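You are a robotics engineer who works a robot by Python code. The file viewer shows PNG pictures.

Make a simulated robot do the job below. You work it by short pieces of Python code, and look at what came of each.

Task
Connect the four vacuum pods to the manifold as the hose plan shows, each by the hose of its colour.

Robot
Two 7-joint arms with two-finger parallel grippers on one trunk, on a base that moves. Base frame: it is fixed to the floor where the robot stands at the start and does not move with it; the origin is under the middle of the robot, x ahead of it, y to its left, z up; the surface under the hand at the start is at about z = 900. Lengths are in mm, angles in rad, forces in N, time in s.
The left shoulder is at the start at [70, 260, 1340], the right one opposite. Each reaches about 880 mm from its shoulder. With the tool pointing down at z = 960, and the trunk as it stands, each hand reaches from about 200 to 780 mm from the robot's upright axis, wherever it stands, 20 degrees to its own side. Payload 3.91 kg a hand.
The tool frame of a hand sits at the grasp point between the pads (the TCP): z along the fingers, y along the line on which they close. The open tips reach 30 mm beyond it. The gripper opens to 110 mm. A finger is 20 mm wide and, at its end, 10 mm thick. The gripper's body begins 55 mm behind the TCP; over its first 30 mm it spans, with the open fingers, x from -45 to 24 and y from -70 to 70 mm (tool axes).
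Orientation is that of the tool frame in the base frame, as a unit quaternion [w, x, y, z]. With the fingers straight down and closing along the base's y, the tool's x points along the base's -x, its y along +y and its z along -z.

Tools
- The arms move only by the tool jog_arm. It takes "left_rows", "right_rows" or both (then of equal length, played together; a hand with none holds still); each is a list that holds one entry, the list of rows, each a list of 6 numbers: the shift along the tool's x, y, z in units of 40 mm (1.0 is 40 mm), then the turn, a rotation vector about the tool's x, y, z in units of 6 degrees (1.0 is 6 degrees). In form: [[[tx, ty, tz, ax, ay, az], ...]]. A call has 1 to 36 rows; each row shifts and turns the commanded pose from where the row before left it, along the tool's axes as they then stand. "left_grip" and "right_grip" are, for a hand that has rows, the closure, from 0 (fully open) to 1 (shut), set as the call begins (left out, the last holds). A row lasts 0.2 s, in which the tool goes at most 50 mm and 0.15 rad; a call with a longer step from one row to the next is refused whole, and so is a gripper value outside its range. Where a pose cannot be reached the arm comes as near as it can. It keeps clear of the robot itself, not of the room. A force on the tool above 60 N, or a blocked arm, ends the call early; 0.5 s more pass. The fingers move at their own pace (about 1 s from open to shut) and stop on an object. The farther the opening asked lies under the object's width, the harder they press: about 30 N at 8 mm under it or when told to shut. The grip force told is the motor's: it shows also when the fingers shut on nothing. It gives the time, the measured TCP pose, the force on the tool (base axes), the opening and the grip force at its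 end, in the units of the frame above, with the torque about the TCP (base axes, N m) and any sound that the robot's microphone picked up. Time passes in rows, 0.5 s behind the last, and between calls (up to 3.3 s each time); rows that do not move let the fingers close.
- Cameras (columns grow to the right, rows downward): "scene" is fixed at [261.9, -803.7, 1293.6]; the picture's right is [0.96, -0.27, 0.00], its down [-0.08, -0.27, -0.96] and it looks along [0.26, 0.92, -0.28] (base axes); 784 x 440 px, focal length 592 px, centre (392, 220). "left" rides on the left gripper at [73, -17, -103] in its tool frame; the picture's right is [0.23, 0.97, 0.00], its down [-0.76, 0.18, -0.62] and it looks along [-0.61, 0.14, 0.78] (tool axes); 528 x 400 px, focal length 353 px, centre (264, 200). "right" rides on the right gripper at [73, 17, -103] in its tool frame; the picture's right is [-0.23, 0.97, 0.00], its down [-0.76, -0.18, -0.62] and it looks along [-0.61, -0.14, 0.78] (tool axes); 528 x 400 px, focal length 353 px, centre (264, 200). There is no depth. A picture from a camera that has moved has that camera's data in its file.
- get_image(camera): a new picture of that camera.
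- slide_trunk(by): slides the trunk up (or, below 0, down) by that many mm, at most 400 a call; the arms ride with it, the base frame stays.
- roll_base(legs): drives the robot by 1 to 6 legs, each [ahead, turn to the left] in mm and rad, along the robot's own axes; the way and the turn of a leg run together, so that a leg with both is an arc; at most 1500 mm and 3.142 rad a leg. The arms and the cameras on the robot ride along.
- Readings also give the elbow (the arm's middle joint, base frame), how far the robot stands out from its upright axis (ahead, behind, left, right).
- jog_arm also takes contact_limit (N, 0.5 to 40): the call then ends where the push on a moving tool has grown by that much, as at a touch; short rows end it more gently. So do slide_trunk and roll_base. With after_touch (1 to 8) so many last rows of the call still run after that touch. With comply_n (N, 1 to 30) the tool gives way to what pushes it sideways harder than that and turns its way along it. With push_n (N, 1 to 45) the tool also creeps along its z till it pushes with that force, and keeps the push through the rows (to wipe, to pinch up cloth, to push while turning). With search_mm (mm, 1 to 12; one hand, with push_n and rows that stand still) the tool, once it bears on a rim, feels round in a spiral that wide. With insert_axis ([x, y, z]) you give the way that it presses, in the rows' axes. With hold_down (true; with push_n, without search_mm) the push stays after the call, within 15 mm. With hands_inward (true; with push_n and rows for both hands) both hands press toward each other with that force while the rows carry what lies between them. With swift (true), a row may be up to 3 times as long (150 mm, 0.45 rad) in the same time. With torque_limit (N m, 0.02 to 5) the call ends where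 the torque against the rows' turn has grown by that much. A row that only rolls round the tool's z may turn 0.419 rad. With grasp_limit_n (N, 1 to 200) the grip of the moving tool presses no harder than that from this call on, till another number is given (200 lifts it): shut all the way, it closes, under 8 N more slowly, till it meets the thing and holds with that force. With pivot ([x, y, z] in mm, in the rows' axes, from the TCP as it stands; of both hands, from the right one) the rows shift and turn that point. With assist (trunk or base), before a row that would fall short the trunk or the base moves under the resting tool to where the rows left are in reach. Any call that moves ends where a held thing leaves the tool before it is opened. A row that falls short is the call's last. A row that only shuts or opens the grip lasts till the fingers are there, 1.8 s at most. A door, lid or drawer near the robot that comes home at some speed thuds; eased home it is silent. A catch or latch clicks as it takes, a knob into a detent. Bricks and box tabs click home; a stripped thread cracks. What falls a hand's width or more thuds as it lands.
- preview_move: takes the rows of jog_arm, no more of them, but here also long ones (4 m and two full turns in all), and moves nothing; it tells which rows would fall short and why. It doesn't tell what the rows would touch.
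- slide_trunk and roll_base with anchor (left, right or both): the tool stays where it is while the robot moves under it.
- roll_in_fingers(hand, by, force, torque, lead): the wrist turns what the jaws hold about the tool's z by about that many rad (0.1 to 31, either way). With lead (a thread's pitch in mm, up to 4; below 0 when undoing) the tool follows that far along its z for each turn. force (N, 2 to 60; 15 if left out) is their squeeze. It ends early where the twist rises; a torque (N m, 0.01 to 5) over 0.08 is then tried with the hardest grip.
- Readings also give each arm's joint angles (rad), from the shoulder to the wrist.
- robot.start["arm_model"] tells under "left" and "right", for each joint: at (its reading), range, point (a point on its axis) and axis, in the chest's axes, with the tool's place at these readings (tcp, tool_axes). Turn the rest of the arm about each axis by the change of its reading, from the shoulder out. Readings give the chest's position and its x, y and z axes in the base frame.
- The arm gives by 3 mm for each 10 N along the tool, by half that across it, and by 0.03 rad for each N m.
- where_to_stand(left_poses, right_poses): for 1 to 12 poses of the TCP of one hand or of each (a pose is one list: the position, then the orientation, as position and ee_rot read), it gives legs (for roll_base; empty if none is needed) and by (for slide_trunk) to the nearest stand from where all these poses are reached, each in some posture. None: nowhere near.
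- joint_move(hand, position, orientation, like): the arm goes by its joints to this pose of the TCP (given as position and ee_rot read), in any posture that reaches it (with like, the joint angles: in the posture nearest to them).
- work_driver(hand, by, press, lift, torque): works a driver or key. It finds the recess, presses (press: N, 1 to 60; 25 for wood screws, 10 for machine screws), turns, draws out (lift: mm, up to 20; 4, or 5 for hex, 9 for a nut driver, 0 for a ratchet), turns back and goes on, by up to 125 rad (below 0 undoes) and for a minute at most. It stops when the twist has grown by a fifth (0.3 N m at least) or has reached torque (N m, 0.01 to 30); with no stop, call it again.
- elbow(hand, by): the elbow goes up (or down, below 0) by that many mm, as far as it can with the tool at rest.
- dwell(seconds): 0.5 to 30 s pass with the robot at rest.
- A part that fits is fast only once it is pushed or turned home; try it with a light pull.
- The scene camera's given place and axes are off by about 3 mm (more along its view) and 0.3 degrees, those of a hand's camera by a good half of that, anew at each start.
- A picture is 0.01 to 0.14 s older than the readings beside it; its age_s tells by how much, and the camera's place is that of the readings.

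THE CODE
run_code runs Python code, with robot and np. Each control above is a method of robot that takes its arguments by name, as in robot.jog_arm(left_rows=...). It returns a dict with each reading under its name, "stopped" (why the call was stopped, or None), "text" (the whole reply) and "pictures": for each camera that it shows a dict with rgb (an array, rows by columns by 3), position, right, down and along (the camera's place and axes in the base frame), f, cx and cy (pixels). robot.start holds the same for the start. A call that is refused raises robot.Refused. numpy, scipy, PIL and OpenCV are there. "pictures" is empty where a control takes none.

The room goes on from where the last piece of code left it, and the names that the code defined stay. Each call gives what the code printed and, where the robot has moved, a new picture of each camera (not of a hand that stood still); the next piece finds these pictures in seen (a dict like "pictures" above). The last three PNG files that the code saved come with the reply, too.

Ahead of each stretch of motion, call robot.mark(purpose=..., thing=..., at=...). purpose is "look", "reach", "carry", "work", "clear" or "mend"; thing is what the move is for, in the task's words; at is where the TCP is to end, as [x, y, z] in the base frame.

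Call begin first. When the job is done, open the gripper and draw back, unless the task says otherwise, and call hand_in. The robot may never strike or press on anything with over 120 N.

Request:
begin()

```text
The code runs in /workdir/runs/start0.
time_s: 0.0
left_position: [415.4, 479.2, 1277.6]
left_ee_rot: [0.0, 0.0, 1.0, 0.0]
left_ft_force: [0.0, -0.1, -0.7]
left_moment: [-0.03, -0.01, 0.02]
left_grip_width: 110.0
left_grasp_force: 0.1
left_joint angles: [-0.283, 2.334, 0.265, 1.957, -1.152, 0.62, 2.307]
left_elbow: [172.7, 527.9, 1587.4]
right_position: [453.5, -42.8, 1205.7]
right_ee_rot: [0.001, 0.0, 1.0, 0.002]
right_ft_force: [-0.1, -0.5, 0.6]
right_moment: [-0.01, 0.02, 0.02]
right_grip_width: 110.3
right_grasp_force: 0.1
right_joint angles: [2.033, 0.129, -1.74, 1.855, -1.335, 0.408, -2.978]
right_elbow: [411.9, -279.5, 1504.3]
trunk travel left (down, up): [-850.0, 90.0]
robot x, y, heading: [2.2, 0.4, 0.006]
stands out: [500.0, 284.0, 611.0, 342.0]
chest position: [0.7, -0.1, 1338.8]
chest axes: [[1.0, 0.0, -0.0002], [0.0, 1.0, -0.0002], [0.0002, 0.0002, 1.0]]
at 0 s; pictures: scene, right, left
```

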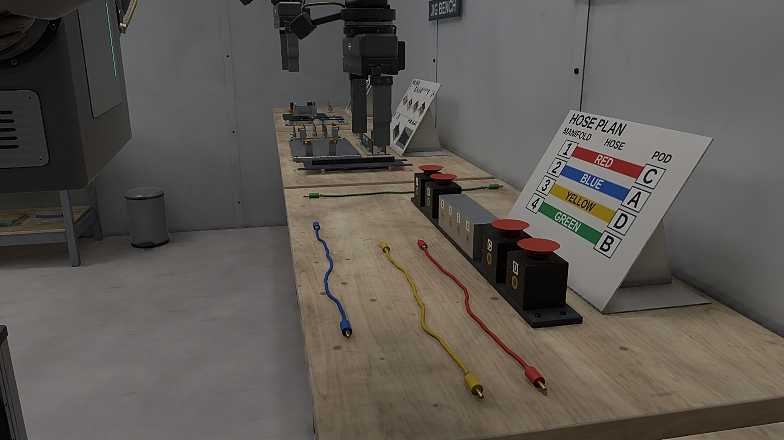

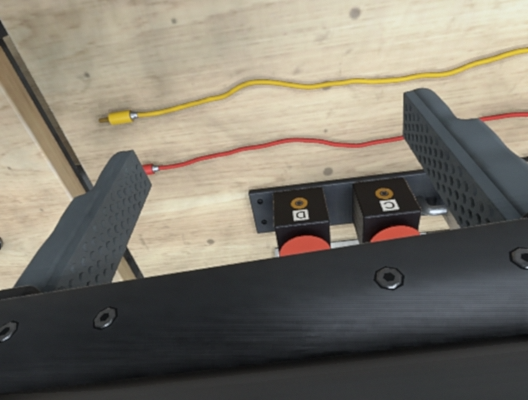

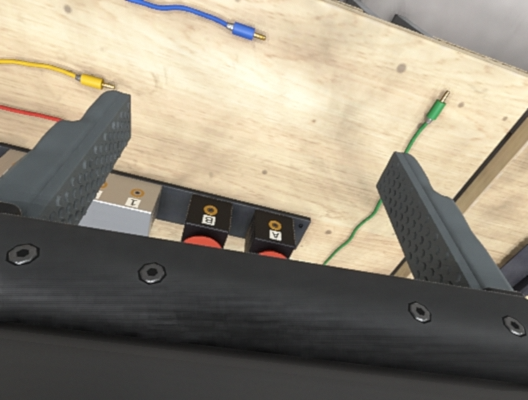

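```python
from PIL import Image
import json
S=robot.start
print(S.keys())
for k,v in S['pictures'].items():
    print(k,{a:(b if a!='rgb' else b.shape) for a,b in v.items()})
print(S['text'])
print(S['arm_model'])
def up(p,name,box=None,s=2):
    im=Image.fromarray(np.asarray(p['rgb']).astype(np.uint8))
    if box: im=im.crop(box)
    im=im.resize((im.width*s,im.height*s),Image.LANCZOS); im.save(name)
P0=S['pictures']
up(P0['scene'],'s.png',(280,90,740,420),3)
up(P0['left'],'l.png',None,3)
up(P0['right'],'r.png',None,3)
```

```text
dict_keys(['stopped', 'text', 'time_s', 'left_position', 'left_ee_rot', 'left_ft_force', 'left_moment', 'left_grip_width', 'left_grasp_force', 'left_joint angles', 'left_elbow', 'right_position', 'right_ee_rot', 'right_ft_force', 'right_moment', 'right_grip_width', 'right_grasp_force', 'right_joint angles', 'right_elbow', 'trunk travel left (down, up)', 'robot x, y, heading', 'stands out', 'chest position', 'chest axes', 'pictures', 'arm_model'])
scene {'position': array([ 261.9, -803.7, 1293.6]), 'right': array([ 0.962 , -0.2732,  0.    ]), 'down': array([-0.076 , -0.2675, -0.9606]), 'along': array([ 0.2624,  0.924 , -0.278 ]), 'f': 591.8, 'cx': 392.0, 'cy': 220.0, 'age_s': 0.051, 'rgb': (440, 784, 3)}
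right {'position': array([ 382.5,  -23.9, 1309.5]), 'right': array([2.267e-01, 9.740e-01, 9.000e-04]), 'down': array([ 0.7616, -0.1778,  0.6231]), 'along': array([ 0.607 , -0.1406, -0.7822]), 'f': 353.0, 'cx': 264.0, 'cy': 200.0, 'age_s': 0.029, 'rgb': (400, 528, 3)}
left {'position': array([ 342.2,  461.7, 1378. ]), 'right': array([-0.228 ,  0.9736,  0.0014]), 'down': array([0.7614, 0.1774, 0.6235]), 'along': array([ 0.6068,  0.1433, -0.7819]), 'f': 353.0, 'cx': 264.0, 'cy': 200.0, 'age_s': 0.047, 'rgb': (400, 528, 3)}
time_s: 0.0
left_position: [415.4, 479.2, 1277.6]
left_ee_rot: [0.0, 0.0, 1.0, 0.0]
left_ft_force: [0.0, -0.1, -0.7]
left_moment: [-0.03, -0.01, 0.02]
left_grip_width: 110.0
left_grasp_force: 0.1
left_joint angles: [-0.283, 2.334, 0.265, 1.957, -1.152, 0.62, 2.307]
left_elbow: [172.7, 527.9, 1587.4]
right_position: [453.5, -42.8, 1205.7]
right_ee_rot: [0.001, 0.0, 1.0, 0.002]
right_ft_force: [-0.1, -0.5, 0.6]
right_moment: [-0.01, 0.02, 0.02]
right_grip_width: 110.3
right_grasp_force: 0.1
right_joint angles: [2.033, 0.129, -1.74, 1.855, -1.335, 0.408, -2.978]
right_elbow: [411.9, -279.5, 1504.3]
trunk travel left (down, up): [-850.0, 90.0]
robot x, y, heading: [2.2, 0.4, 0.006]
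stands out: [500.0, 284.0, 611.0, 342.0]
chest position: [0.7, -0.1, 1338.8]
chest axes: [[1.0, 0.0, -0.0002], [0.0, 1.0, -0.0002], [0.0002, 0.0002, 1.0]]
{'left': {'at': [-0.28257, 2.33368, 0.26512, 1.95582, -1.15262, 0.62046, 2.30767], 'range': [[-1.15192, 2.96706], [-0.40143, 2.56563], [-2.56563, 2.56563], [0.03491, 2.51327], [-1.46608, 1.46608], [-2.00713, 2.00713], [-3.00197, 3.00197]], 'point': [[69.8, 187.5, 0.1], [69.8, 259.9, 0.1], [91.7, 341.9, 75.5], [173.0, 527.8, 248.6], [383.9, 444.5, 190.0], [414.2, 477.9, 127.0], [414.3, 478.0, 72.0]], 'axis': [[0.0, -1.0, -0.0002], [0.9604, 0.0001, -0.2787], [-0.1926, -0.7228, -0.6637], [0.0571, 0.667, -0.7429], [-0.5464, -0.6019, -0.5824], [-0.7403, 0.6722, -0.0001], [-0.0009, -0.0009, 1.0]], 'slides': [False, False, False, False, False, False, False], 'tcp': [414.4, 478.1, -63.0], 'tool_axes': [[-1.0, 0.0003, -0.0009], [0.0003, 1.0, 0.0009], [0.0009, 0.0009, -1.0]]}, 'right': {'at': [2.03261, 0.12968, -1.74027, 1.85476, -1.33483, 0.40876, -2.97788], 'range': [[-1.15192, 2.96706], [-0.40143, 2.56563], [-2.56563, 2.56563], [0.03491, 2.51327], [-1.46608, 1.46608], [-2.00713, 2.00713], [-3.00197, 3.00197]], 'point': [[69.8, -188.0, 0.0], [69.8, -260.4, 0.0], [170.6, -275.1, 50.2], [411.6, -279.1, 164.3], [424.1, -48.3, 127.0], [454.5, -43.2, 55.9], [454.5, -43.2, 0.9]], 'axis': [[0.0, -1.0, -0.0002], [0.4457, 0.0002, -0.8952], [0.8877, -0.1294, 0.4419], [-0.4197, 0.1672, 0.8921], [0.9052, 0.1496, 0.3978], [-0.1632, 0.9866, 0.0004], [0.0003, 0.0005, -1.0]], 'slides': [False, False, False, False, False, False, False], 'tcp': [454.6, -43.1, -134.1], 'tool_axes': [[-1.0, -0.0001, -0.0003], [-0.0001, 1.0, 0.0005], [0.0003, 0.0005, -1.0]]}}
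at 0 s; pictures: s.png, l.png, r.png
```

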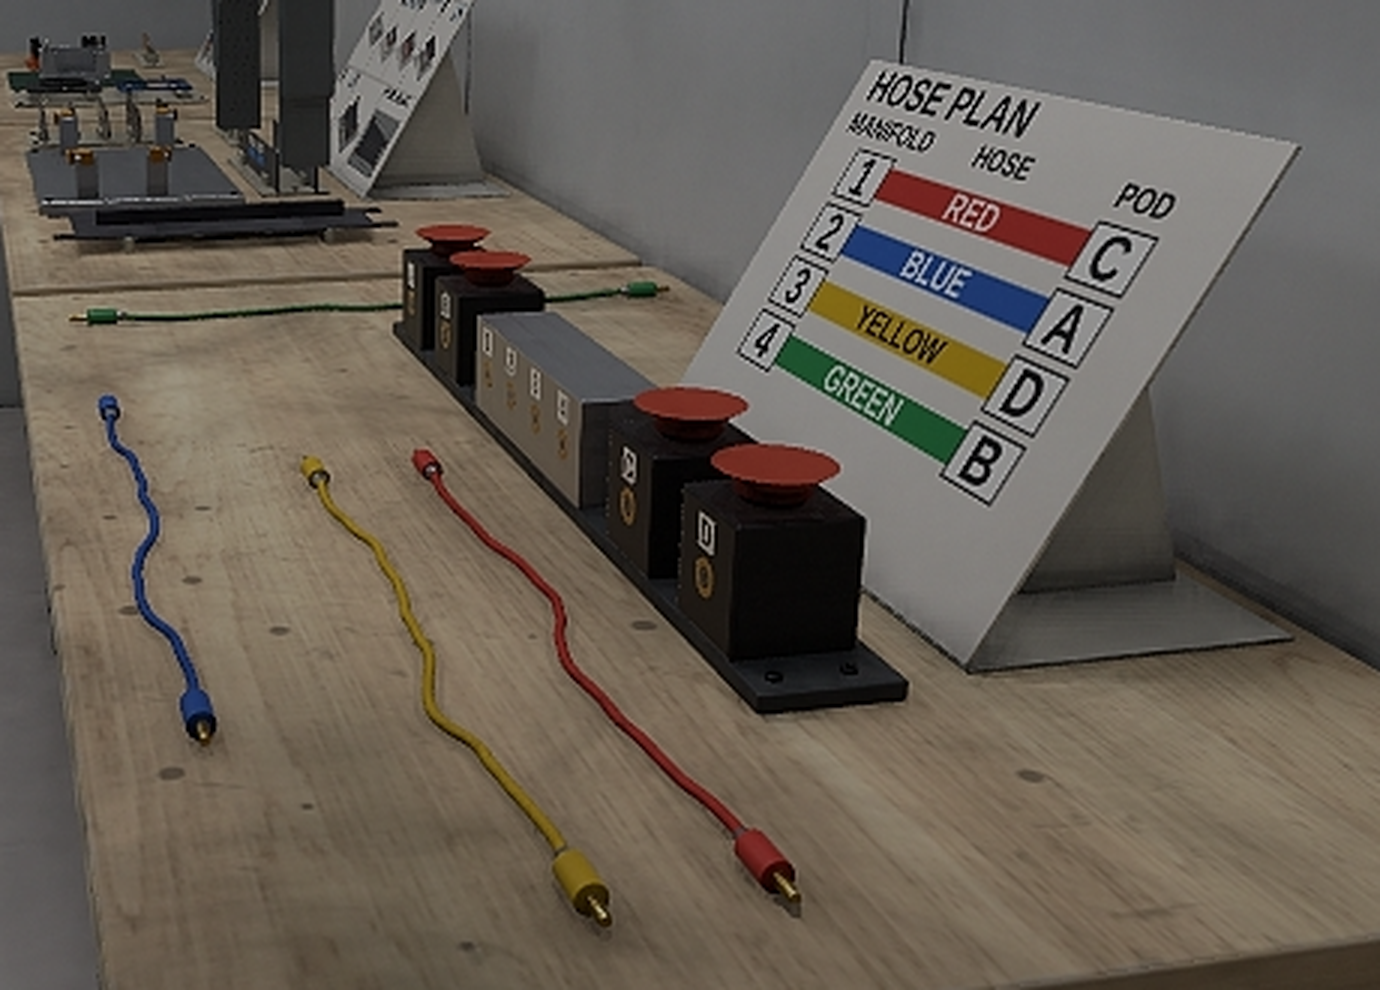

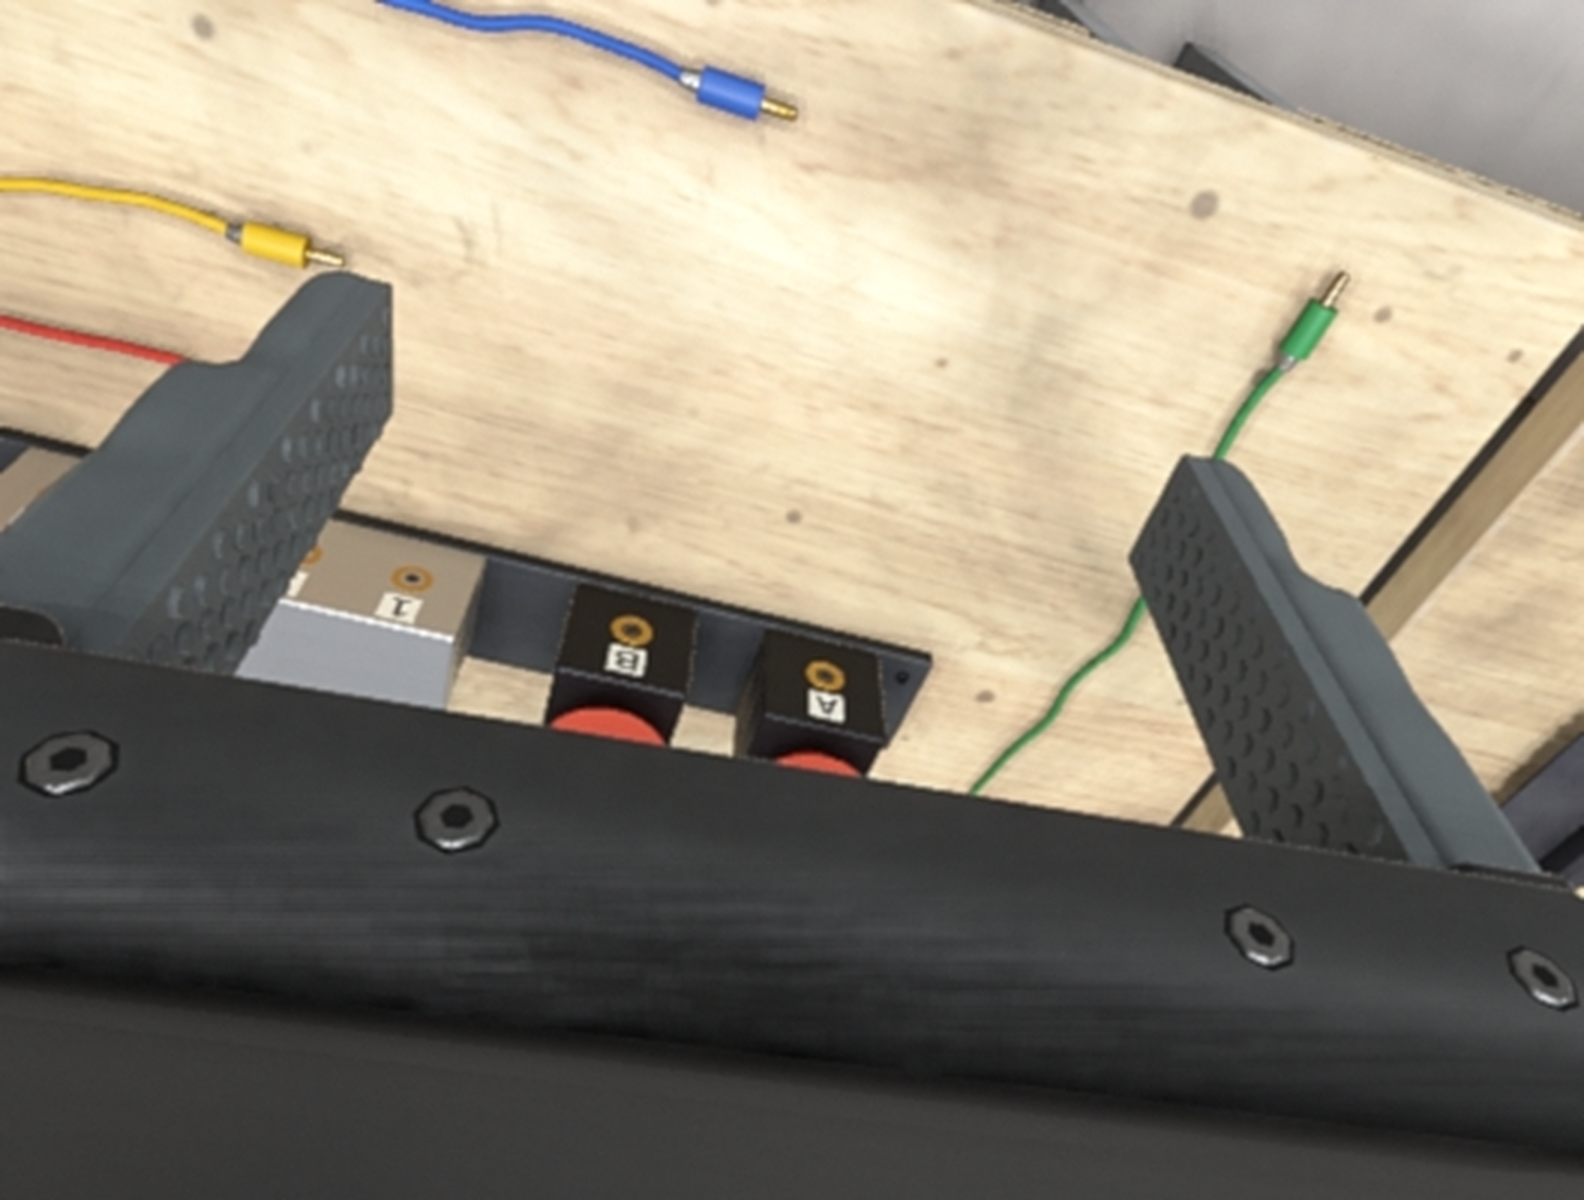

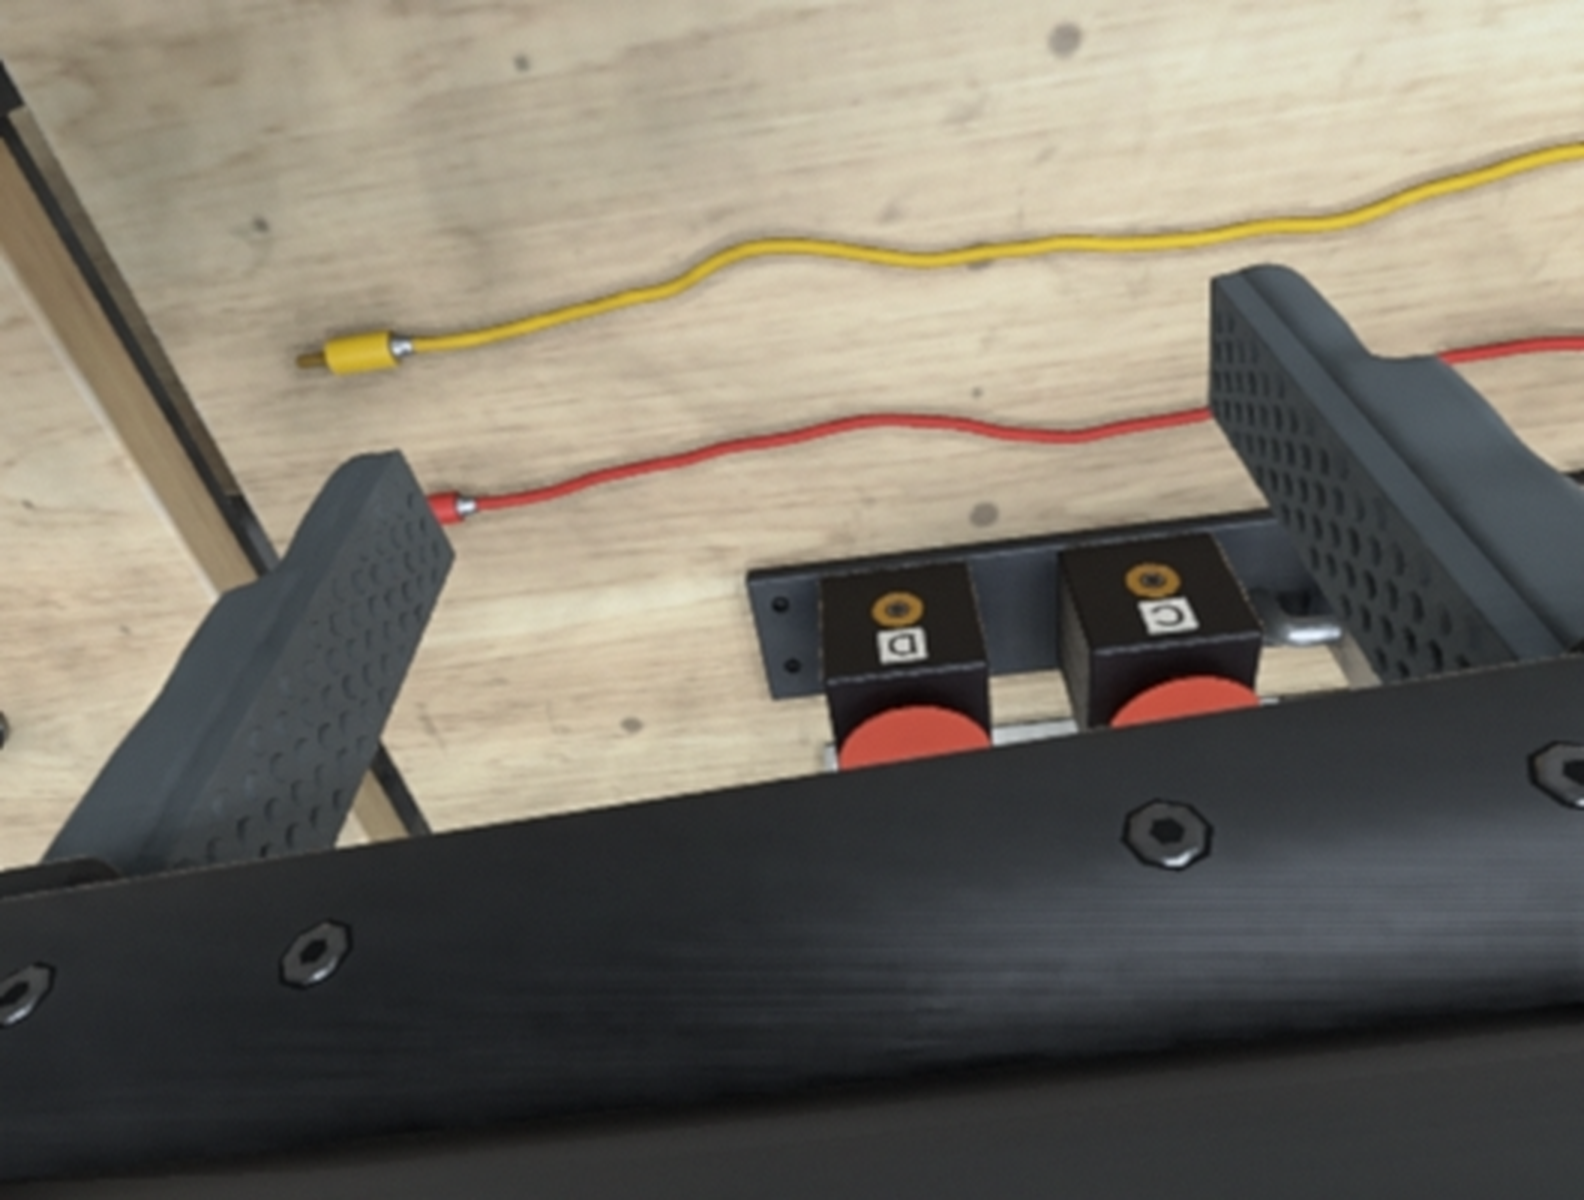

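```python
import cv2
from scipy.spatial.transform import Rotation as Rot
np.set_printoptions(precision=2,suppress=True,linewidth=150)
def grab(cam,n=4):
    ps=[]
    for i in range(n):
        r=robot.get_image(camera=cam)
        ps.append(r['pictures'][cam])
    p=dict(ps[-1]); p['rgb']=np.mean([q['rgb'].astype(float) for q in ps],0)
    return p
def ray(p,u,v):
    d=np.array(p['along'])+np.array(p['right'])*(u-p['cx'])/p['f']+np.array(p['down'])*(v-p['cy'])/p['f']
    return np.array(p['position'],float),d/np.linalg.norm(d)
def onz(p,u,v,z):
    o,d=ray(p,u,v); return o+d*(z-o[2])/d[2]
def proj(p,X):
    d=np.array(X,float)-p['position']
    z=d@p['along']
    return np.array([p['cx']+p['f']*(d@p['right'])/z,p['cy']+p['f']*(d@p['down'])/z])
def tri(obs):
    A=np.zeros((3,3));b=np.zeros(3)
    for p,u,v in obs:
        o,d=ray(p,u,v);M=np.eye(3)-np.outer(d,d);A+=M;b+=M@o
    X=np.linalg.solve(A,b)
    return X,[np.round(proj(p,X)-[u,v],1) for p,u,v in obs]
from PIL import ImageDraw
def zoom(p,box,s,name=None,gain=1.0,step=10,pts=()):
    a=np.clip(np.asarray(p['rgb'],float)*gain,0,255).astype(np.uint8)
    im=Image.fromarray(a).crop(box)
    im=im.resize((im.width*s,im.height*s),Image.BICUBIC)
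    d=ImageDraw.Draw(im)
    for u in range((box[0]//step+1)*step,box[2],step):
        x=(u-box[0])*s; d.line([(x,0),(x,8)],fill=(0,255,255)); d.text((x+2,8),str(u),fill=(0,255,255))
    for v in range((box[1]//step+1)*step,box[3],step):
        y=(v-box[1])*s; d.line([(0,y),(8,y)],fill=(0,255,255)); d.text((10,y-5),str(v),fill=(0,255,255))
    for q in pts:
        x=(q[0]-box[0])*s;y=(q[1]-box[1])*s
        d.line([(x-5,y),(x+5,y)],fill=(255,0,255));d.line([(x,y-5),(x,y+5)],fill=(255,0,255))
    if name: im.save(name)
    return im
r=robot.get_image(camera='scene');print(r['text'])
A0={c:grab(c,6) for c in ['scene','left','right']}
zoom(A0['scene'],(400,160,590,335),7,'s.png',gain=1.8)
zoom(A0['scene'],(295,175,555,410),5,'s2.png',gain=1.6)
print(robot.get_image(camera='scene')['text'])
```

```text
taken
taken
at 0 s; pictures: s.png, s2.png
```

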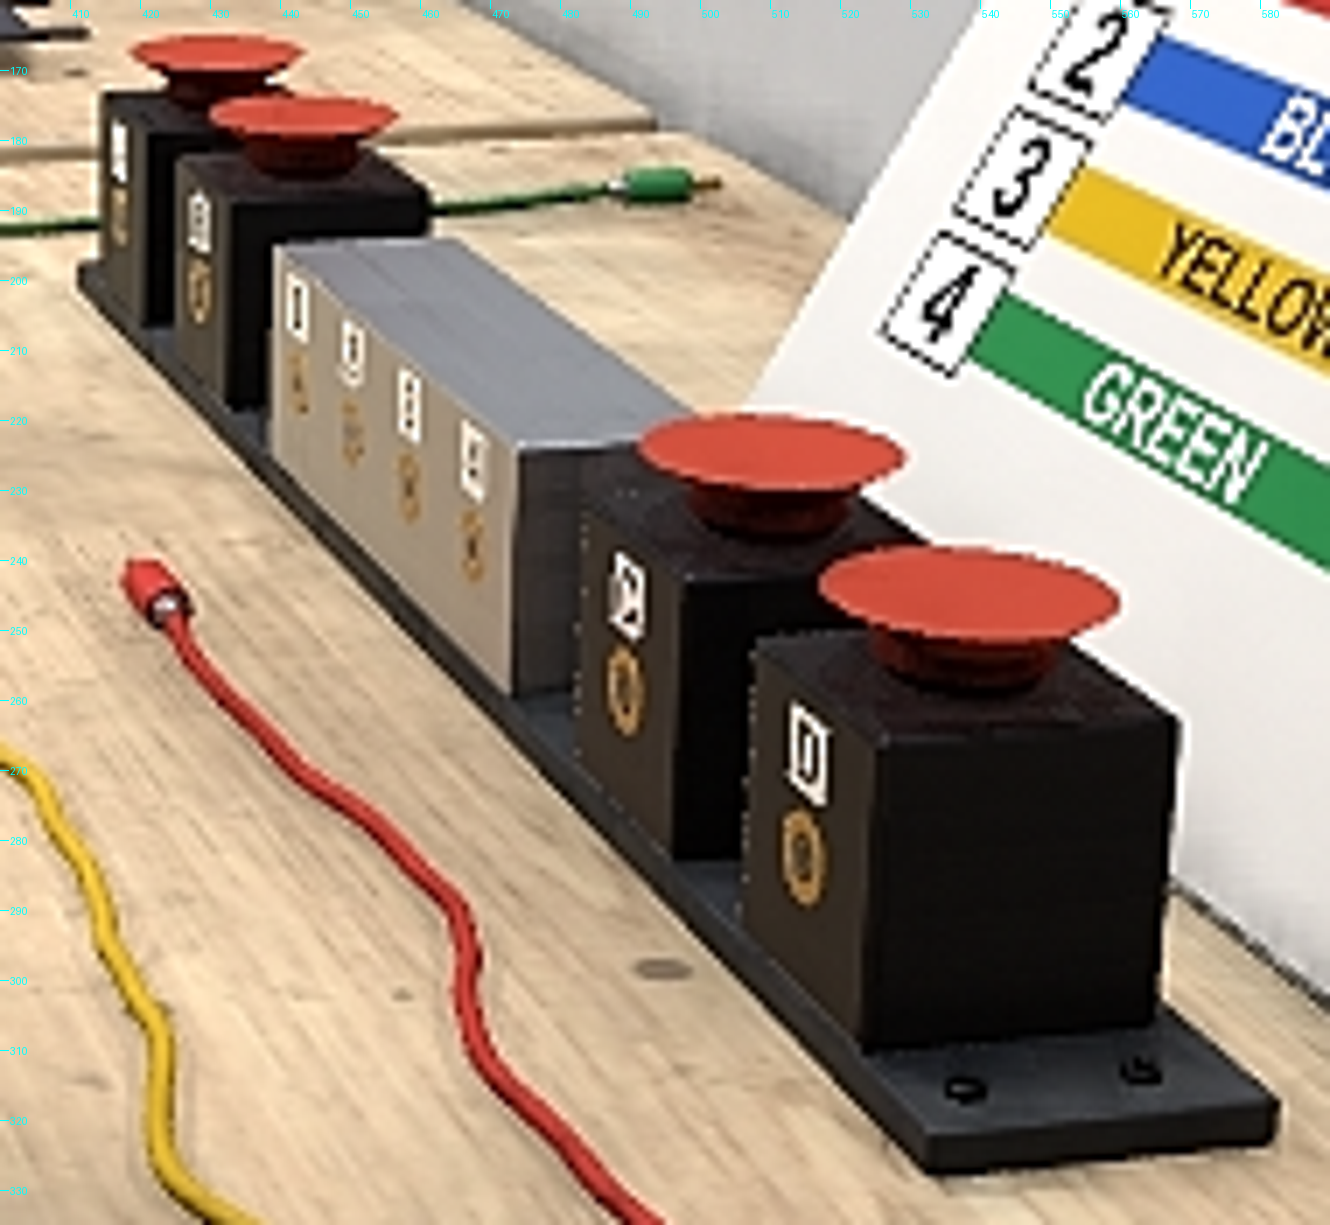

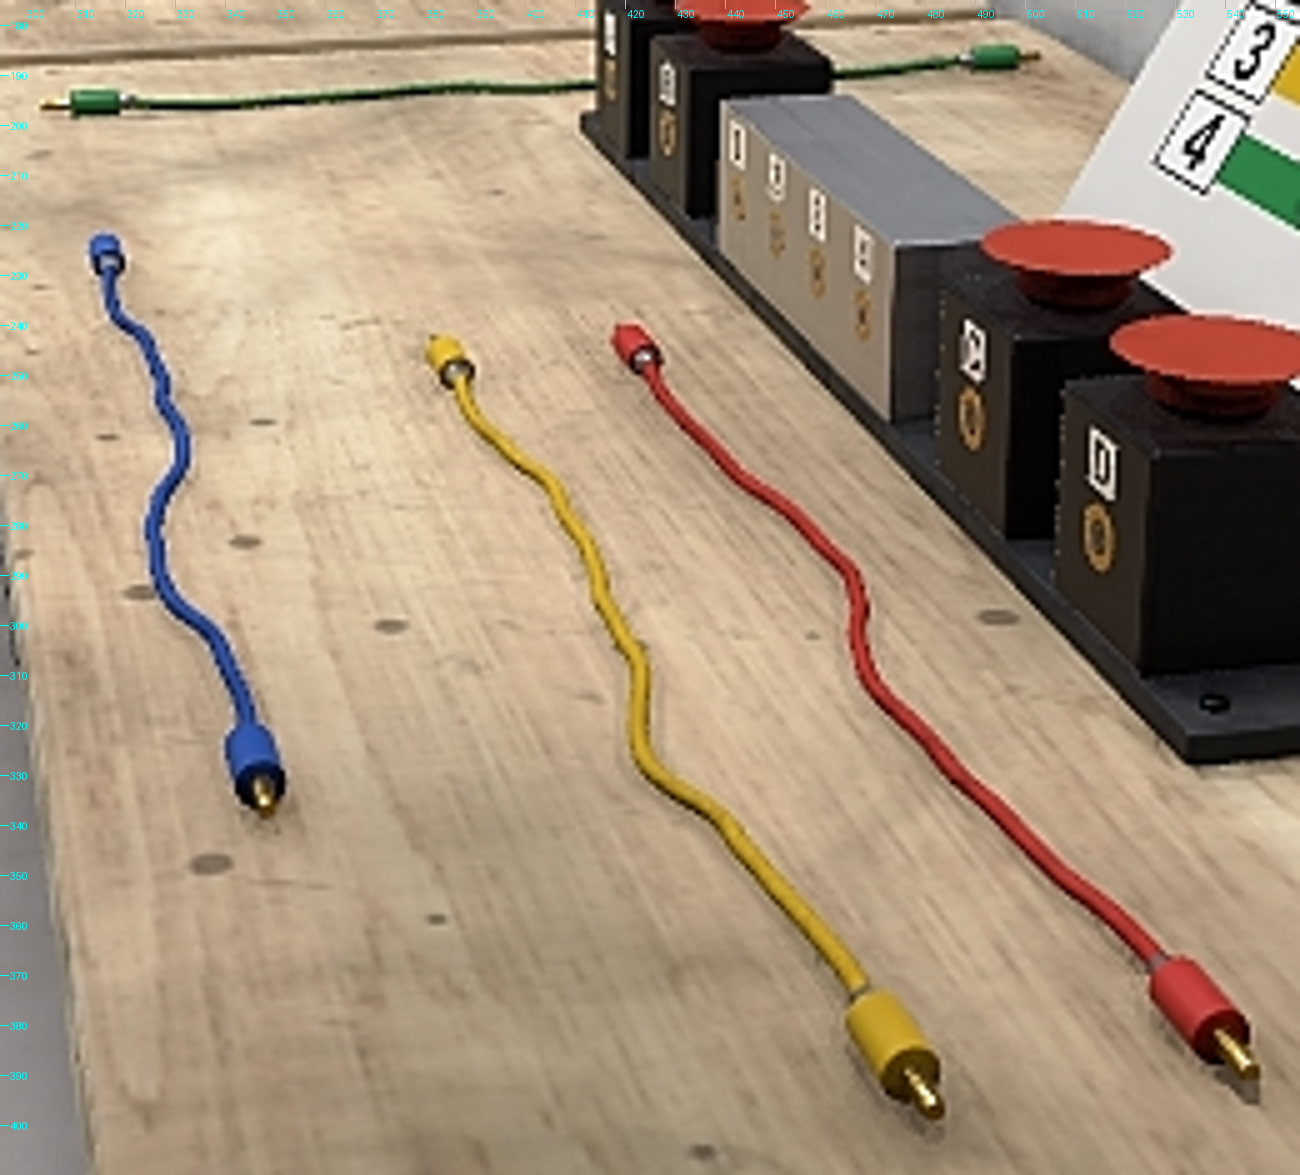

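```python
sc,lc,rc=A0['scene'],A0['left'],A0['right']
T={'A':[(sc,417.2,191),(lc,275,225.3)],'B':[(sc,428.4,202),(lc,210.7,210)],'1':[(sc,442.6,215),(lc,137,192.7)],
'D':[(sc,514.7,282.3),(rc,299,203)],'C':[(sc,489.3,258.5),(rc,384.3,193.3)],
'k1':[(sc,494.5,298.3),(rc,328,171.3)],'k2':[(sc,373,300.2),(rc,355,12.7)],'k3':[(sc,382.3,358.7),(rc,173.7,21)],'k4':[(sc,435.6,405.5),(rc,86.7,75)],'k5':[(sc,347.6,259.3),(lc,68,8.7)],
'ytipR':[(sc,482,396.5),(rc,99,120.3)],'ymidR':[(sc,473.5,384),(rc,120,117.7)],
'gtip':[(sc,303.3,196),(lc,448,91)],'gmid':[(sc,314,195.3),(lc,436.3,110.3)],'bmidL':[(sc,316.3,225.3),(lc,243.3,31)],'ymidL':[(sc,385,247),(lc,91.7,81.7)]}
for k,o in T.items(): print(k,*tri(o))
```

```text
A [718.58 569.32 951.86] [array([ 0.4, -0.4]), array([ 0.2, -0.8])]
B [711.09 462.57 950.34] [array([ 0.5, -0.5]), array([ 0.3, -0.9])]
1 [703.32 348.55 949.8 ] [array([ 0.3, -0.3]), array([ 0.2, -0.6])]
D [673.65 -44.64 951.53] [array([ 0.8, -0.6]), array([-0.1, -1.2])]
C [681.87  63.78 951.88] [array([ 0.9, -0.7]), array([-0.1, -1.5])]
k1 [663.86   0.64 907.09] [array([ 0.8, -0.6]), array([-0.1, -1.2])]
k2 [475.14  50.86 904.84] [array([ 1.4, -0.4]), array([ 0.1, -2.6])]
k3 [ 440.72 -133.99  904.58] [array([ 1.3, -0.3]), array([-0.4, -1.9])]
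k4 [ 471.34 -252.31  904.47] [array([ 1.1, -0.4]), array([-0.3, -1.3])]
k5 [475.4  253.6  904.29] [array([ 1.1, -0.5]), array([ 0.3, -2.1])]
ytipR [ 523.03 -262.24  913.03] [array([ 0.6, -0.3]), array([-0.1, -0.7])]
ymidR [ 524.87 -235.39  913.28] [array([ 1.1, -0.5]), array([-0.2, -1.3])]
gtip [458.32 744.86 915.02] [array([ 1.4, -0.4]), array([ 1.5, -3. ])]
gmid [486.78 743.59 915.52] [array([ 1.4, -0.5]), array([ 1.3, -2.7])]
bmidL [448.54 462.47 914.88] [array([ 1.3, -0.4]), array([ 0.7, -2.8])]
ymidL [556.7  278.97 913.68] [array([ 0.9, -0.5]), array([ 0.4, -1.6])]
at 0 s; pictures: none, as the robot has not moved
```

```python
from scipy.optimize import least_squares
AM=S['arm_model']; CH=np.array(S['chest position'],float)
def fk(h,q,ch=None,allp=False):
    m=AM[h]; R=np.eye(3); t=np.zeros(3); pts=[]
    for i in range(7):
        p=np.array(m['point'][i]);a=np.array(m['axis'][i]);a=a/np.linalg.norm(a)
        pts.append(R@p+t)
        Ri=Rot.from_rotvec(a*(q[i]-m['at'][i])).as_matrix()
        t=t+R@(p-Ri@p); R=R@Ri
    c=CH if ch is None else ch
    P=R@np.array(m['tcp'])+t+c; Rt=R@np.array(m['tool_axes']).T
    return (P,Rt,np.array(pts)+c) if allp else (P,Rt)
def ori(yaw,tilt):
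    y=np.radians(yaw);th=np.radians(tilt)
    d=np.array([np.cos(y),np.sin(y),0]);Z=np.array([0,0,1.])
    z=-np.cos(th)*Z+np.sin(th)*d; x=-np.cos(th)*d-np.sin(th)*Z
    return np.column_stack([x,np.cross(z,x),z])
def ik(h,P,R,q0,w=0.0,ch=None):
    rg=np.array(AM[h]['range'])
    def f(q):
        p,r=fk(h,q,ch); return np.r_[(p-P),200*Rot.from_matrix(r@R.T).as_rotvec(),w*(q-q0)]
    s=least_squares(f,np.clip(q0,rg[:,0]+1e-3,rg[:,1]-1e-3),bounds=(rg[:,0],rg[:,1]),max_nfev=60)
    return s.x,np.linalg.norm(s.fun[:6])
def q2R(q): return Rot.from_quat([q[1],q[2],q[3],q[0]]).as_matrix()
def R2q(R):
    q=Rot.from_matrix(R).as_quat(); return [float(q[3]),float(q[0]),float(q[1]),float(q[2])]
def pose(r,h): return np.array(r[h+'_position'],float),q2R(r[h+'_ee_rot'])
# finger tips
for h,p,pts in [('left',lc,[(55,395.7,152.3),(55,377,186),(-55,130.3,95),(-55,130.3,137.3)]),('right',rc,[(-55,133,150.5),(-55,151.3,185),(55,404,92.3),(55,404,135)])]:
    P,R=pose(S,h)
    for y,u,v in pts:
        o,d=ray(p,u,v);o=R.T@(o-P);d=R.T@d;print(h,o+d*(y-o[1])/d[1])
for n,(u,v) in dict(edge1=(317,440),edge2=(297,290),edge3=(285,190),rL=(422,244.3),rR=(535,377),bR=(346,328),gF=(494,186.3),card1=(603,313),card2=(710,303),railc=(411,200),railR=(533,327)).items(): print(n,onz(sc,u,v,905 if n[0] in 'ec' or n[:2]=='ra' else 913))
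rng=np.random.default_rng(0)
for h,P,yaw,name in [('left',[557,270,937],90,'yL'),('left',[665,236,975],-4,'3'),('left',[692,571,975],-4,'A'),('left',[415,-40,937],-95,'bR'),('left',[448,452,937],90,'bL'),('left',[497,744,937],178,'gN'),('right',[590,-220,937],-90,'rR'),('right',[657,66,975],-4,'C'),('right',[650,-43,975],-4,'D')]:
    rg=np.array(AM[h]['range']);sol=[]
    for i in range(25):
        q,e=ik(h,np.array(P,float),ori(yaw,25),rng.uniform(rg[:,0],rg[:,1]))
        if e<0.5: sol.append(q)
    sol.sort(key=lambda q:q[6]); print(name,len(sol))
    for q in sol[::max(1,len(sol)//5)]: print('   ',q,fk(h,q,allp=True)[2][3])
```

```text
left [10.27 55.   29.65]
left [-8.31 55.   30.09]
left [ 10.3  -55.    30.06]
left [ -8.22 -55.    29.95]
right [  6.72 -55.    30.48]
right [-12.4  -55.    30.43]
right [15.03 55.   13.55]
right [-1.25 55.   12.83]
edge1 [ 330.57 -277.99  905.  ]
edge2 [360.12 125.29 905.  ]
edge3 [418.35 868.88 905.  ]
rL [631.23 274.36 913.  ]
rR [ 600.97 -241.54  913.  ]
bR [407.79 -51.06 913.  ]
gF [999.13 716.91 913.  ]
card1 [799.52 -92.95 905.  ]
card2 [ 985.64 -107.25  905.  ]
railc [730.14 659.1  905.  ]
railR [ 673.02 -106.36  905.  ]
yL 3
    [ 1.48  0.25 -2.04  1.3  -1.46 -0.16 -2.03] [ 441.3   325.84 1290.71]
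    [ 1.52  0.22 -2.15  1.32 -1.39 -0.09 -2.  ] [ 444.08  318.42 1304.6 ]
    [ 1.54  0.21 -2.18  1.33 -1.36 -0.07 -1.99] [ 444.93  315.52 1309.29]
3 11
    [ 0.59 -0.03 -0.17  1.44  0.7  -1.61 -0.59] [ 306.81  242.02 1042.23]
    [ 1.1   0.49 -1.07  1.32 -1.27 -0.7   2.01] [ 385.79  413.66 1193.66]
    [ 1.13  0.5  -1.15  1.32 -1.24 -0.66  2.04] [ 388.59  416.8  1203.46]
    [ 1.16  0.51 -1.21  1.33 -1.22 -0.63  2.07] [ 391.05  419.03 1212.16]
    [ 1.35  0.52 -1.59  1.37 -1.06 -0.45  2.23] [ 404.83  422.69 1262.35]
    [ 1.42  0.52 -1.74  1.39 -0.99 -0.39  2.3 ] [ 410.34  419.75 1283.21]
A 16
    [ 1.42  0.43  2.12  0.37  1.01  0.03 -2.6 ] [ 396.82  442.43 1273.02]
    [ 0.92  0.28  0.63  0.81  0.24 -1.37 -0.98] [ 370.24  383.49 1141.33]
    [ 0.91  0.51  0.36  0.62 -0.77 -1.18  0.09] [ 344.82  453.89 1162.11]
    [ 1.2   0.65 -0.65  0.27 -1.04 -0.42  0.71] [ 370.35  474.72 1249.04]
    [ 1.29  0.68 -1.29  0.36 -1.01  0.02  1.11] [ 374.3   473.88 1261.14]
    [ 1.53  0.74 -2.29  0.75 -0.51  0.41  1.89] [ 365.42  496.65 1305.8 ]
bR 12
    [ 0.25 -0.23 -0.66  1.78  0.89 -2.01 -1.77] [184.89 155.79 992.1 ]
    [ 0.25 -0.23 -0.66  1.78  0.89 -2.01 -1.77] [184.22 155.25 992.05]
    [ 0.98  0.18 -1.29  1.72 -1.34 -0.44  1.2 ] [ 388.34  299.33 1134.97]
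    [ 1.03  0.19 -1.37  1.73 -1.27 -0.4   1.23] [ 397.14  303.14 1150.23]
    [ 1.12  0.2  -1.51  1.74 -1.15 -0.35  1.27] [ 410.06  306.18 1175.45]
    [ 1.26  0.19 -1.74  1.77 -0.96 -0.27  1.35] [ 428.71  302.89 1220.56]
bL 5
    [ 1.67  0.7  -2.41  1.82 -1.19 -0.31 -2.01] [ 374.96  486.61 1345.1 ]
    [ 1.6  -0.33  2.29  1.88  0.44 -0.12 -1.42] [ 436.95  160.69 1330.06]
    [ 0.86 -0.4   1.03  1.79  1.47 -0.42 -1.08] [ 351.97  136.42 1115.9 ]
    [ 0.86 -0.4   1.03  1.79  1.47 -0.42 -1.08] [ 351.96  136.44 1115.87]
    [ 0.86 -0.4   1.03  1.79  1.47 -0.42 -1.08] [ 351.95  136.44 1115.86]
gN 0
rR 3
    [ 1.46  0.07 -2.05  1.01 -1.46 -0.08 -2.15] [ 445.89 -259.37 1281.72]
    [ 1.46  0.07 -2.07  1.02 -1.45 -0.07 -2.14] [ 446.15 -258.59 1283.45]
    [ 1.56  0.01 -2.34  1.1  -1.26  0.14 -2.02] [ 448.82 -240.69 1313.1 ]
C 8
    [ 0.8  -0.3  -0.69  0.99  0.06 -1.48  0.75] [ 343.04 -129.94 1108.89]
    [ 0.84 -0.27 -0.67  0.98 -0.29 -1.47  1.07] [ 353.98 -139.89 1116.82]
    [ 0.93 -0.26 -0.7   0.88 -0.7  -1.4   1.48] [ 374.26 -145.6  1142.04]
    [ 0.98 -0.25 -0.74  0.82 -0.85 -1.33  1.65] [ 383.85 -145.98 1157.47]
    [ 0.99 -0.25 -0.75  0.82 -0.86 -1.33  1.67] [ 384.95 -145.93 1159.41]
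    [ 1.09 -0.25 -0.9   0.73 -1.02 -1.17  1.91] [ 398.6  -143.31 1187.8 ]
    [ 1.16 -0.26 -1.04  0.67 -1.1  -1.02  2.06] [ 405.9  -138.78 1208.92]
    [ 1.26 -0.27 -1.31  0.62 -1.15 -0.77  2.27] [ 411.91 -129.03 1237.15]
D 9
    [ 0.73 -0.4  -0.4   1.06  1.37 -1.31 -0.79] [ 321.53 -101.97 1102.07]
    [ 0.71 -0.24 -0.65  1.17  1.11 -1.53 -0.36] [ 326.86 -152.46 1080.36]
    [ 0.71 -0.21 -0.67  1.2   1.02 -1.55 -0.26] [ 326.41 -161.09 1076.48]
    [ 0.66 -0.12 -0.62  1.32  0.35 -1.6   0.35] [ 320.6  -195.61 1060.54]
    [ 0.95 -0.04 -0.67  1.06 -1.37 -1.31  2.04] [ 391.45 -227.05 1138.65]
    [ 0.99 -0.02 -0.75  1.06 -1.39 -1.23  2.12] [ 398.36 -231.93 1149.39]
    [ 1.1   0.03 -1.03  1.06 -1.38 -1.    2.31] [ 416.17 -243.89 1182.54]
    [ 1.15  0.04 -1.13  1.07 -1.37 -0.92  2.37] [ 421.83 -246.86 1195.4 ]
    [ 1.27  0.05 -1.4   1.1  -1.3  -0.71  2.52] [ 434.16 -250.03 1230.08]
at 0 s; pictures: none, as the robot has not moved
```

```python
def G(yaw,tilt,rev):
    R=ori(yaw,tilt)
    return R@np.diag([-1,-1,1.]) if rev else R
def dvec(yaw): return np.array([np.cos(np.radians(yaw)),np.sin(np.radians(yaw)),0])
for h,P,yaw,th,rev,name in [('left',[557,270,937],90,30,1,'yL'),('left',[631,265,937],90,30,1,'rL'),('left',[665,236,975],-4,30,1,'3'),('left',[675,350,975],-4,30,1,'1'),('left',[692,571,975],-4,30,1,'A'),('left',[685,465,975],-4,30,1,'B'),('left',[408,-40,937],-95,25,0,'bR'),('left',[670,293,975],-4,25,0,'2'),('left',[448,452,937],90,30,1,'bL'),('left',[487,744,937],178,0,0,'gN'),('left',[672,178,975],-4,0,0,'4'),('right',[600,-230,937],-90,30,1,'rR'),('right',[525,-225,937],-90,30,1,'yR'),('right',[657,66,975],-4,30,1,'C'),('right',[650,-43,975],-4,30,1,'D')]:
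    rg=np.array(AM[h]['range']);sol=[]
    for i in range(30):
        q,e=ik(h,np.array(P,float),G(yaw,th,rev),rng.uniform(rg[:,0],rg[:,1]))
        if e<0.5: sol.append((q,fk(h,q,allp=True)[2][3]))
    sol.sort(key=lambda s:-s[1][2]); print(name,len(sol))
    for q,el in sol[::max(1,len(sol)//3)][:4]: print('   ',q,el)
```

```text
yL 8
    [ 1.59  0.1  -2.39  1.32 -1.28  0.04  1.24] [ 449.64  274.82 1324.66]
    [ 1.5   0.16 -2.16  1.27 -1.45 -0.11  1.15] [ 446.05  296.6  1296.67]
    [ 1.5   0.17 -2.15  1.26 -1.46 -0.12  1.15] [ 445.7   297.82 1294.67]
    [ 1.5   0.17 -2.15  1.26 -1.46 -0.12  1.15] [ 445.63  298.05 1294.29]
rL 16
    [ 1.41 -0.01 -2.14  0.63 -1.44 -0.05  0.72] [ 441.22  230.44 1262.24]
    [ 0.94 -0.01 -1.03  0.6   1.47 -1.92 -2.46] [ 385.17  228.49 1128.72]
    [ 0.77  0.15 -0.68  1.12  0.18 -1.93 -1.37] [ 349.27  298.36 1084.  ]
    [ 0.75  0.14 -0.59  1.13 -0.03 -1.93 -1.21] [ 347.26  295.86 1081.46]
3 20
    [ 1.77 -0.38  2.56  1.52  0.48 -0.27  0.35] [ 426.27  135.55 1385.54]
    [ 1.58  0.49 -2.09  1.49 -0.73 -0.37 -0.68] [ 417.3   413.89 1326.15]
    [ 1.28  0.57 -1.51  1.45 -1.01 -0.57 -0.96] [ 392.91  436.59 1244.2 ]
    [ 0.52 -0.05 -0.07  1.53  0.36 -1.53  2.79] [ 284.59  238.65 1026.03]
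1 19
    [ 1.75 -0.11  2.55  1.43  0.57 -0.22  0.12] [ 447.01  237.38 1382.74]
    [ 0.98  0.69 -0.92  1.32 -1.1  -0.64 -1.45] [ 336.75  482.21 1184.57]
    [ 0.79  0.54 -0.4   1.28 -1.25 -0.91 -1.71] [ 325.82  442.49 1125.34]
    [ 0.58  0.    0.36  1.45 -0.28 -1.51  3.  ] [ 301.35  271.39 1037.65]
A 19
    [ 1.58  0.78 -2.44  0.88 -0.3   0.33 -1.12] [ 354.05  511.44 1317.61]
    [ 1.37  0.31  1.75  0.56  1.03 -0.42  0.69] [ 414.09  403.18 1264.28]
    [ 0.85  0.52  0.37  0.7  -0.85 -1.09 -2.97] [ 332.5   457.17 1147.65]
    [ 0.84  0.29  0.7   0.9  -0.12 -1.35  2.45] [ 353.6   385.87 1119.49]
B 24
    [ 1.69  0.73 -2.48  1.23 -0.35  0.04 -0.95] [ 366.62  497.24 1349.36]
    [ 1.08  0.83 -1.08  1.1  -0.97 -0.35 -1.65] [ 321.52  519.46 1221.7 ]
    [ 0.87  0.71 -0.51  1.05 -1.12 -0.63 -1.93] [ 315.86  494.53 1168.97]
bR 9
    [ 1.27  0.19 -1.75  1.79 -0.95 -0.28  1.37] [ 428.84  302.74 1220.92]
    [ 0.97  0.18 -1.29  1.74 -1.35 -0.45  1.22] [ 386.49  299.59 1132.16]
    [ 0.1  -0.38 -0.38  1.84  0.27 -1.95 -1.49] [135.27 107.87 997.01]
2 16
    [ 1.43  0.61 -1.76  1.37 -0.93 -0.33  2.19] [ 393.19  453.25 1287.7 ]
    [ 1.03  0.56 -0.92  1.28 -1.27 -0.7   1.83] [ 366.27  440.58 1183.95]
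    [ 0.64 -0.02 -0.03  1.38  0.9  -1.59 -0.92] [ 321.37  249.51 1054.07]
    [ 0.57 -0.01  0.15  1.46 -0.07 -1.6  -0.14] [ 301.5   260.01 1037.55]
bL 9
    [ 1.67 -0.28  2.5   1.89  0.15 -0.09  1.72] [ 439.94  172.97 1351.51]
    [ 1.55 -0.4   2.24  1.88  0.4  -0.11  1.81] [ 427.82  134.33 1311.34]
    [ 1.51  0.73 -2.15  1.78 -1.46 -0.42  1.16] [ 369.26  491.39 1303.11]
gN 12
    [ 1.32  0.82 -2.56  0.31 -0.71  0.96 -1.56] [ 324.99  526.27 1247.27]
    [ 1.29  0.81 -2.55  0.25 -0.73  0.99 -1.58] [ 326.75  521.3  1238.29]
    [ 0.91  0.85  0.36  0.25 -0.73 -1.34  2.93] [ 280.59  550.35 1213.93]
4 15
    [ 1.63  0.02 -2.46  0.86 -0.86  0.59  2.53] [ 450.05  249.   1338.58]
    [ 1.42 -0.06 -1.68  0.22 -1.4   0.07  1.79] [ 441.7   206.67 1279.21]
    [ 1.13  0.   -0.07  0.43 -1.35 -1.51  1.3 ] [ 425.32  258.15 1203.7 ]
rR 6
    [ 1.52 -0.05 -2.39  0.97 -1.32  0.15  1.06] [ 445.82 -219.13 1298.77]
    [ 1.49 -0.03 -2.27  0.93 -1.4   0.05  1.  ] [ 445.2  -226.87 1287.34]
    [ 1.45 -0.01 -2.16  0.89 -1.46 -0.04  0.95] [ 444.18 -232.34 1277.57]
yR 6
    [ 1.65 -0.03 -2.49  1.46 -1.18  0.13  1.45] [ 448.95 -230.04 1343.58]
    [ 1.52  0.08 -2.19  1.39 -1.46 -0.07  1.34] [ 448.37 -266.99 1302.1 ]
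    [ 1.52  0.09 -2.18  1.38 -1.46 -0.07  1.34] [ 448.27 -267.6  1301.17]
C 10
    [ 1.55 -0.36 -2.24  0.86 -0.94 -0.12 -0.14] [ 414.81 -102.84 1311.01]
    [ 1.22 -0.23 -1.32  0.77 -1.11 -0.88 -0.83] [ 413.13 -145.57 1222.29]
    [ 0.99 -0.21 -0.88  0.9  -0.86 -1.29 -1.37] [ 386.59 -158.19 1154.95]
    [ 0.79 -0.25 -0.79  1.06  0.06 -1.45 -2.32] [ 342.27 -143.73 1100.71]
D 15
    [ 1.66 -0.09 -2.31  1.3  -0.84 -0.25 -0.04] [ 445.59 -202.96 1351.79]
    [ 0.74 -0.04 -0.54  1.31 -0.83 -1.51 -1.71] [ 343.91 -227.66 1077.35]
    [ 0.66 -0.18 -0.71  1.28  0.95 -1.49  2.99] [ 316.6  -173.83 1062.92]
at 0 s; pictures: none, as the robot has not moved
```

```python
from scipy.spatial.transform import RotationSpline, Slerp
from scipy.interpolate import CubicSpline, PchipInterpolator
last=S
def cur(h): return pose(last,h)
def dense(start,wps,n=400):
    Ps=np.array([start[0]]+[np.array(w[0],float) for w in wps]);Rs=Rot.from_matrix([start[1]]+[w[1] for w in wps])
    seg=[max(np.linalg.norm(Ps[i+1]-Ps[i])/40,(Rs[i].inv()*Rs[i+1]).magnitude()/0.125,1e-3) for i in range(len(Ps)-1)]
    t=np.r_[0,np.cumsum(seg)];tt=np.linspace(0,t[-1],n)
    P=PchipInterpolator(t,Ps)(tt) if len(Ps)>2 else Ps[0]+np.outer(tt/t[-1],Ps[1]-Ps[0])
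    return P,Slerp(t,Rs)(np.clip(tt,0,t[-1]))
def cost(P,R,v,w): return np.r_[0,np.cumsum(np.maximum(np.linalg.norm(np.diff(P,axis=0),axis=1)/v,(R[:-1].inv()*R[1:]).magnitude()/w)+1e-9)]
def nrows(start,wps,v=40,w=0.125):
    P,R=dense(start,wps);return int(np.ceil(cost(P,R,v,w)[-1]+1.5))
def mkrows(start,wps,v=40,w=0.125,n=None,ease=True):
    P,R=dense(start,wps);c=cost(P,R,v,w)
    if n is None: n=int(np.ceil(c[-1]+(1.5 if ease else 0)))
    wt=np.ones(n)
    if ease and n>=5: wt[0]=0.55;wt[-1]=0.35;wt[-2]=0.7
    s=np.cumsum(wt)/wt.sum()*c[-1]
    idx=np.interp(s,c,np.arange(len(c)))
    Pk=np.column_stack([np.interp(idx,np.arange(len(c)),P[:,i]) for i in range(3)]);Rk=Slerp(np.arange(len(c)),R)(np.clip(idx,0,len(c)-1)).as_matrix()
    return torows(start,list(zip(Pk,Rk)))
def torows(start,poses):
    p,r=start;rows=[]
    for p2,r2 in poses:
        rows.append([float(x) for x in np.r_[r.T@(np.array(p2)-p)/40,Rot.from_matrix(r.T@r2).as_rotvec()/np.radians(6)]]);p,r=np.array(p2,float),r2
    return rows
def show(r,hs=('left','right')):
    print('t',r['time_s'],'stopped:',r['stopped'])
    for h in hs:
        P,R=pose(r,h)
        print(h,P,'F',r[h+'_ft_force'],'M',r[h+'_moment'],'w',r[h+'_grip_width'],'g',r[h+'_grasp_force'],'q',np.array(r[h+'_joint angles']))
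    keys=('time_s','left_','right_','trunk','robot x','stands','chest')
    for l in r['text'].split('\n'):
        if not l.startswith(keys): print('  >',l)
def err(r,h,P,R):
    p,q=pose(r,h);return np.round(p-P,2),np.round(np.degrees(Rot.from_matrix(q@R.T).as_rotvec()),2)
def clos(w): return float(1-w/110)
TH=30
ZT=904.5
# TCP for a sleeve centre c, plug yaw
def grasp(c,yaw,th=TH,rev=True,zt=None,back=None):
    t=np.radians(th);zt=ZT if zt is None else zt
    front=9.3*np.cos(t)+30*np.sin(t); low=9.3*np.sin(t)+30*np.cos(t)
    if back is None: back=front+3.5-15
    P=np.array([c[0],c[1],0.])-dvec(yaw)*back;P[2]=zt+1.5+low
    return P,G(yaw,th,rev)
a=onz(lc,78,78,913);b=onz(lc,114.5,86.7,913);print(a,b,np.degrees(np.arctan2(*(b-a)[1::-1])),np.linalg.norm(b-a))
for u,v in [(81,79.3),(102,83.3)]: print(onz(lc,u,v,913))
Pg,Rg=grasp([557,279],90);print(Pg)
wps=[(Pg+[0,-15,85],Rg),(Pg,Rg),(Pg+[0,0,60],Rg),([640,238,975],G(-4,TH,1))]
st=cur('left');rows=[]
for w in wps: rows+=mkrows(st,[w],v=80,w=0.25);st=w
print(len(rows));print(robot.preview_move(left_rows=[rows])['text'])
```

```text
[558.27 260.9  913.  ] [559.4  307.44 913.  ] 88.60325303650792 46.55278896304249
[559.17 264.61 913.  ]
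[558.42 291.37 913.  ]
[557.   267.45 936.63]
24
left hand would fall short: row 5, 6, 7, 8, 9, 10, 11, 12, 13, 14, 15, 16, 17, 18, 19, 20, 21, 22, 23, 24 (row 5: joint 2, 5 at its end (1 is at the shoulder); short by 17.0 mm and 0.07 rad; another posture of the arm reaches the last pose; with assist the robot looks for a place from which the rows are in reach)
at 0 s; pictures: scene
```

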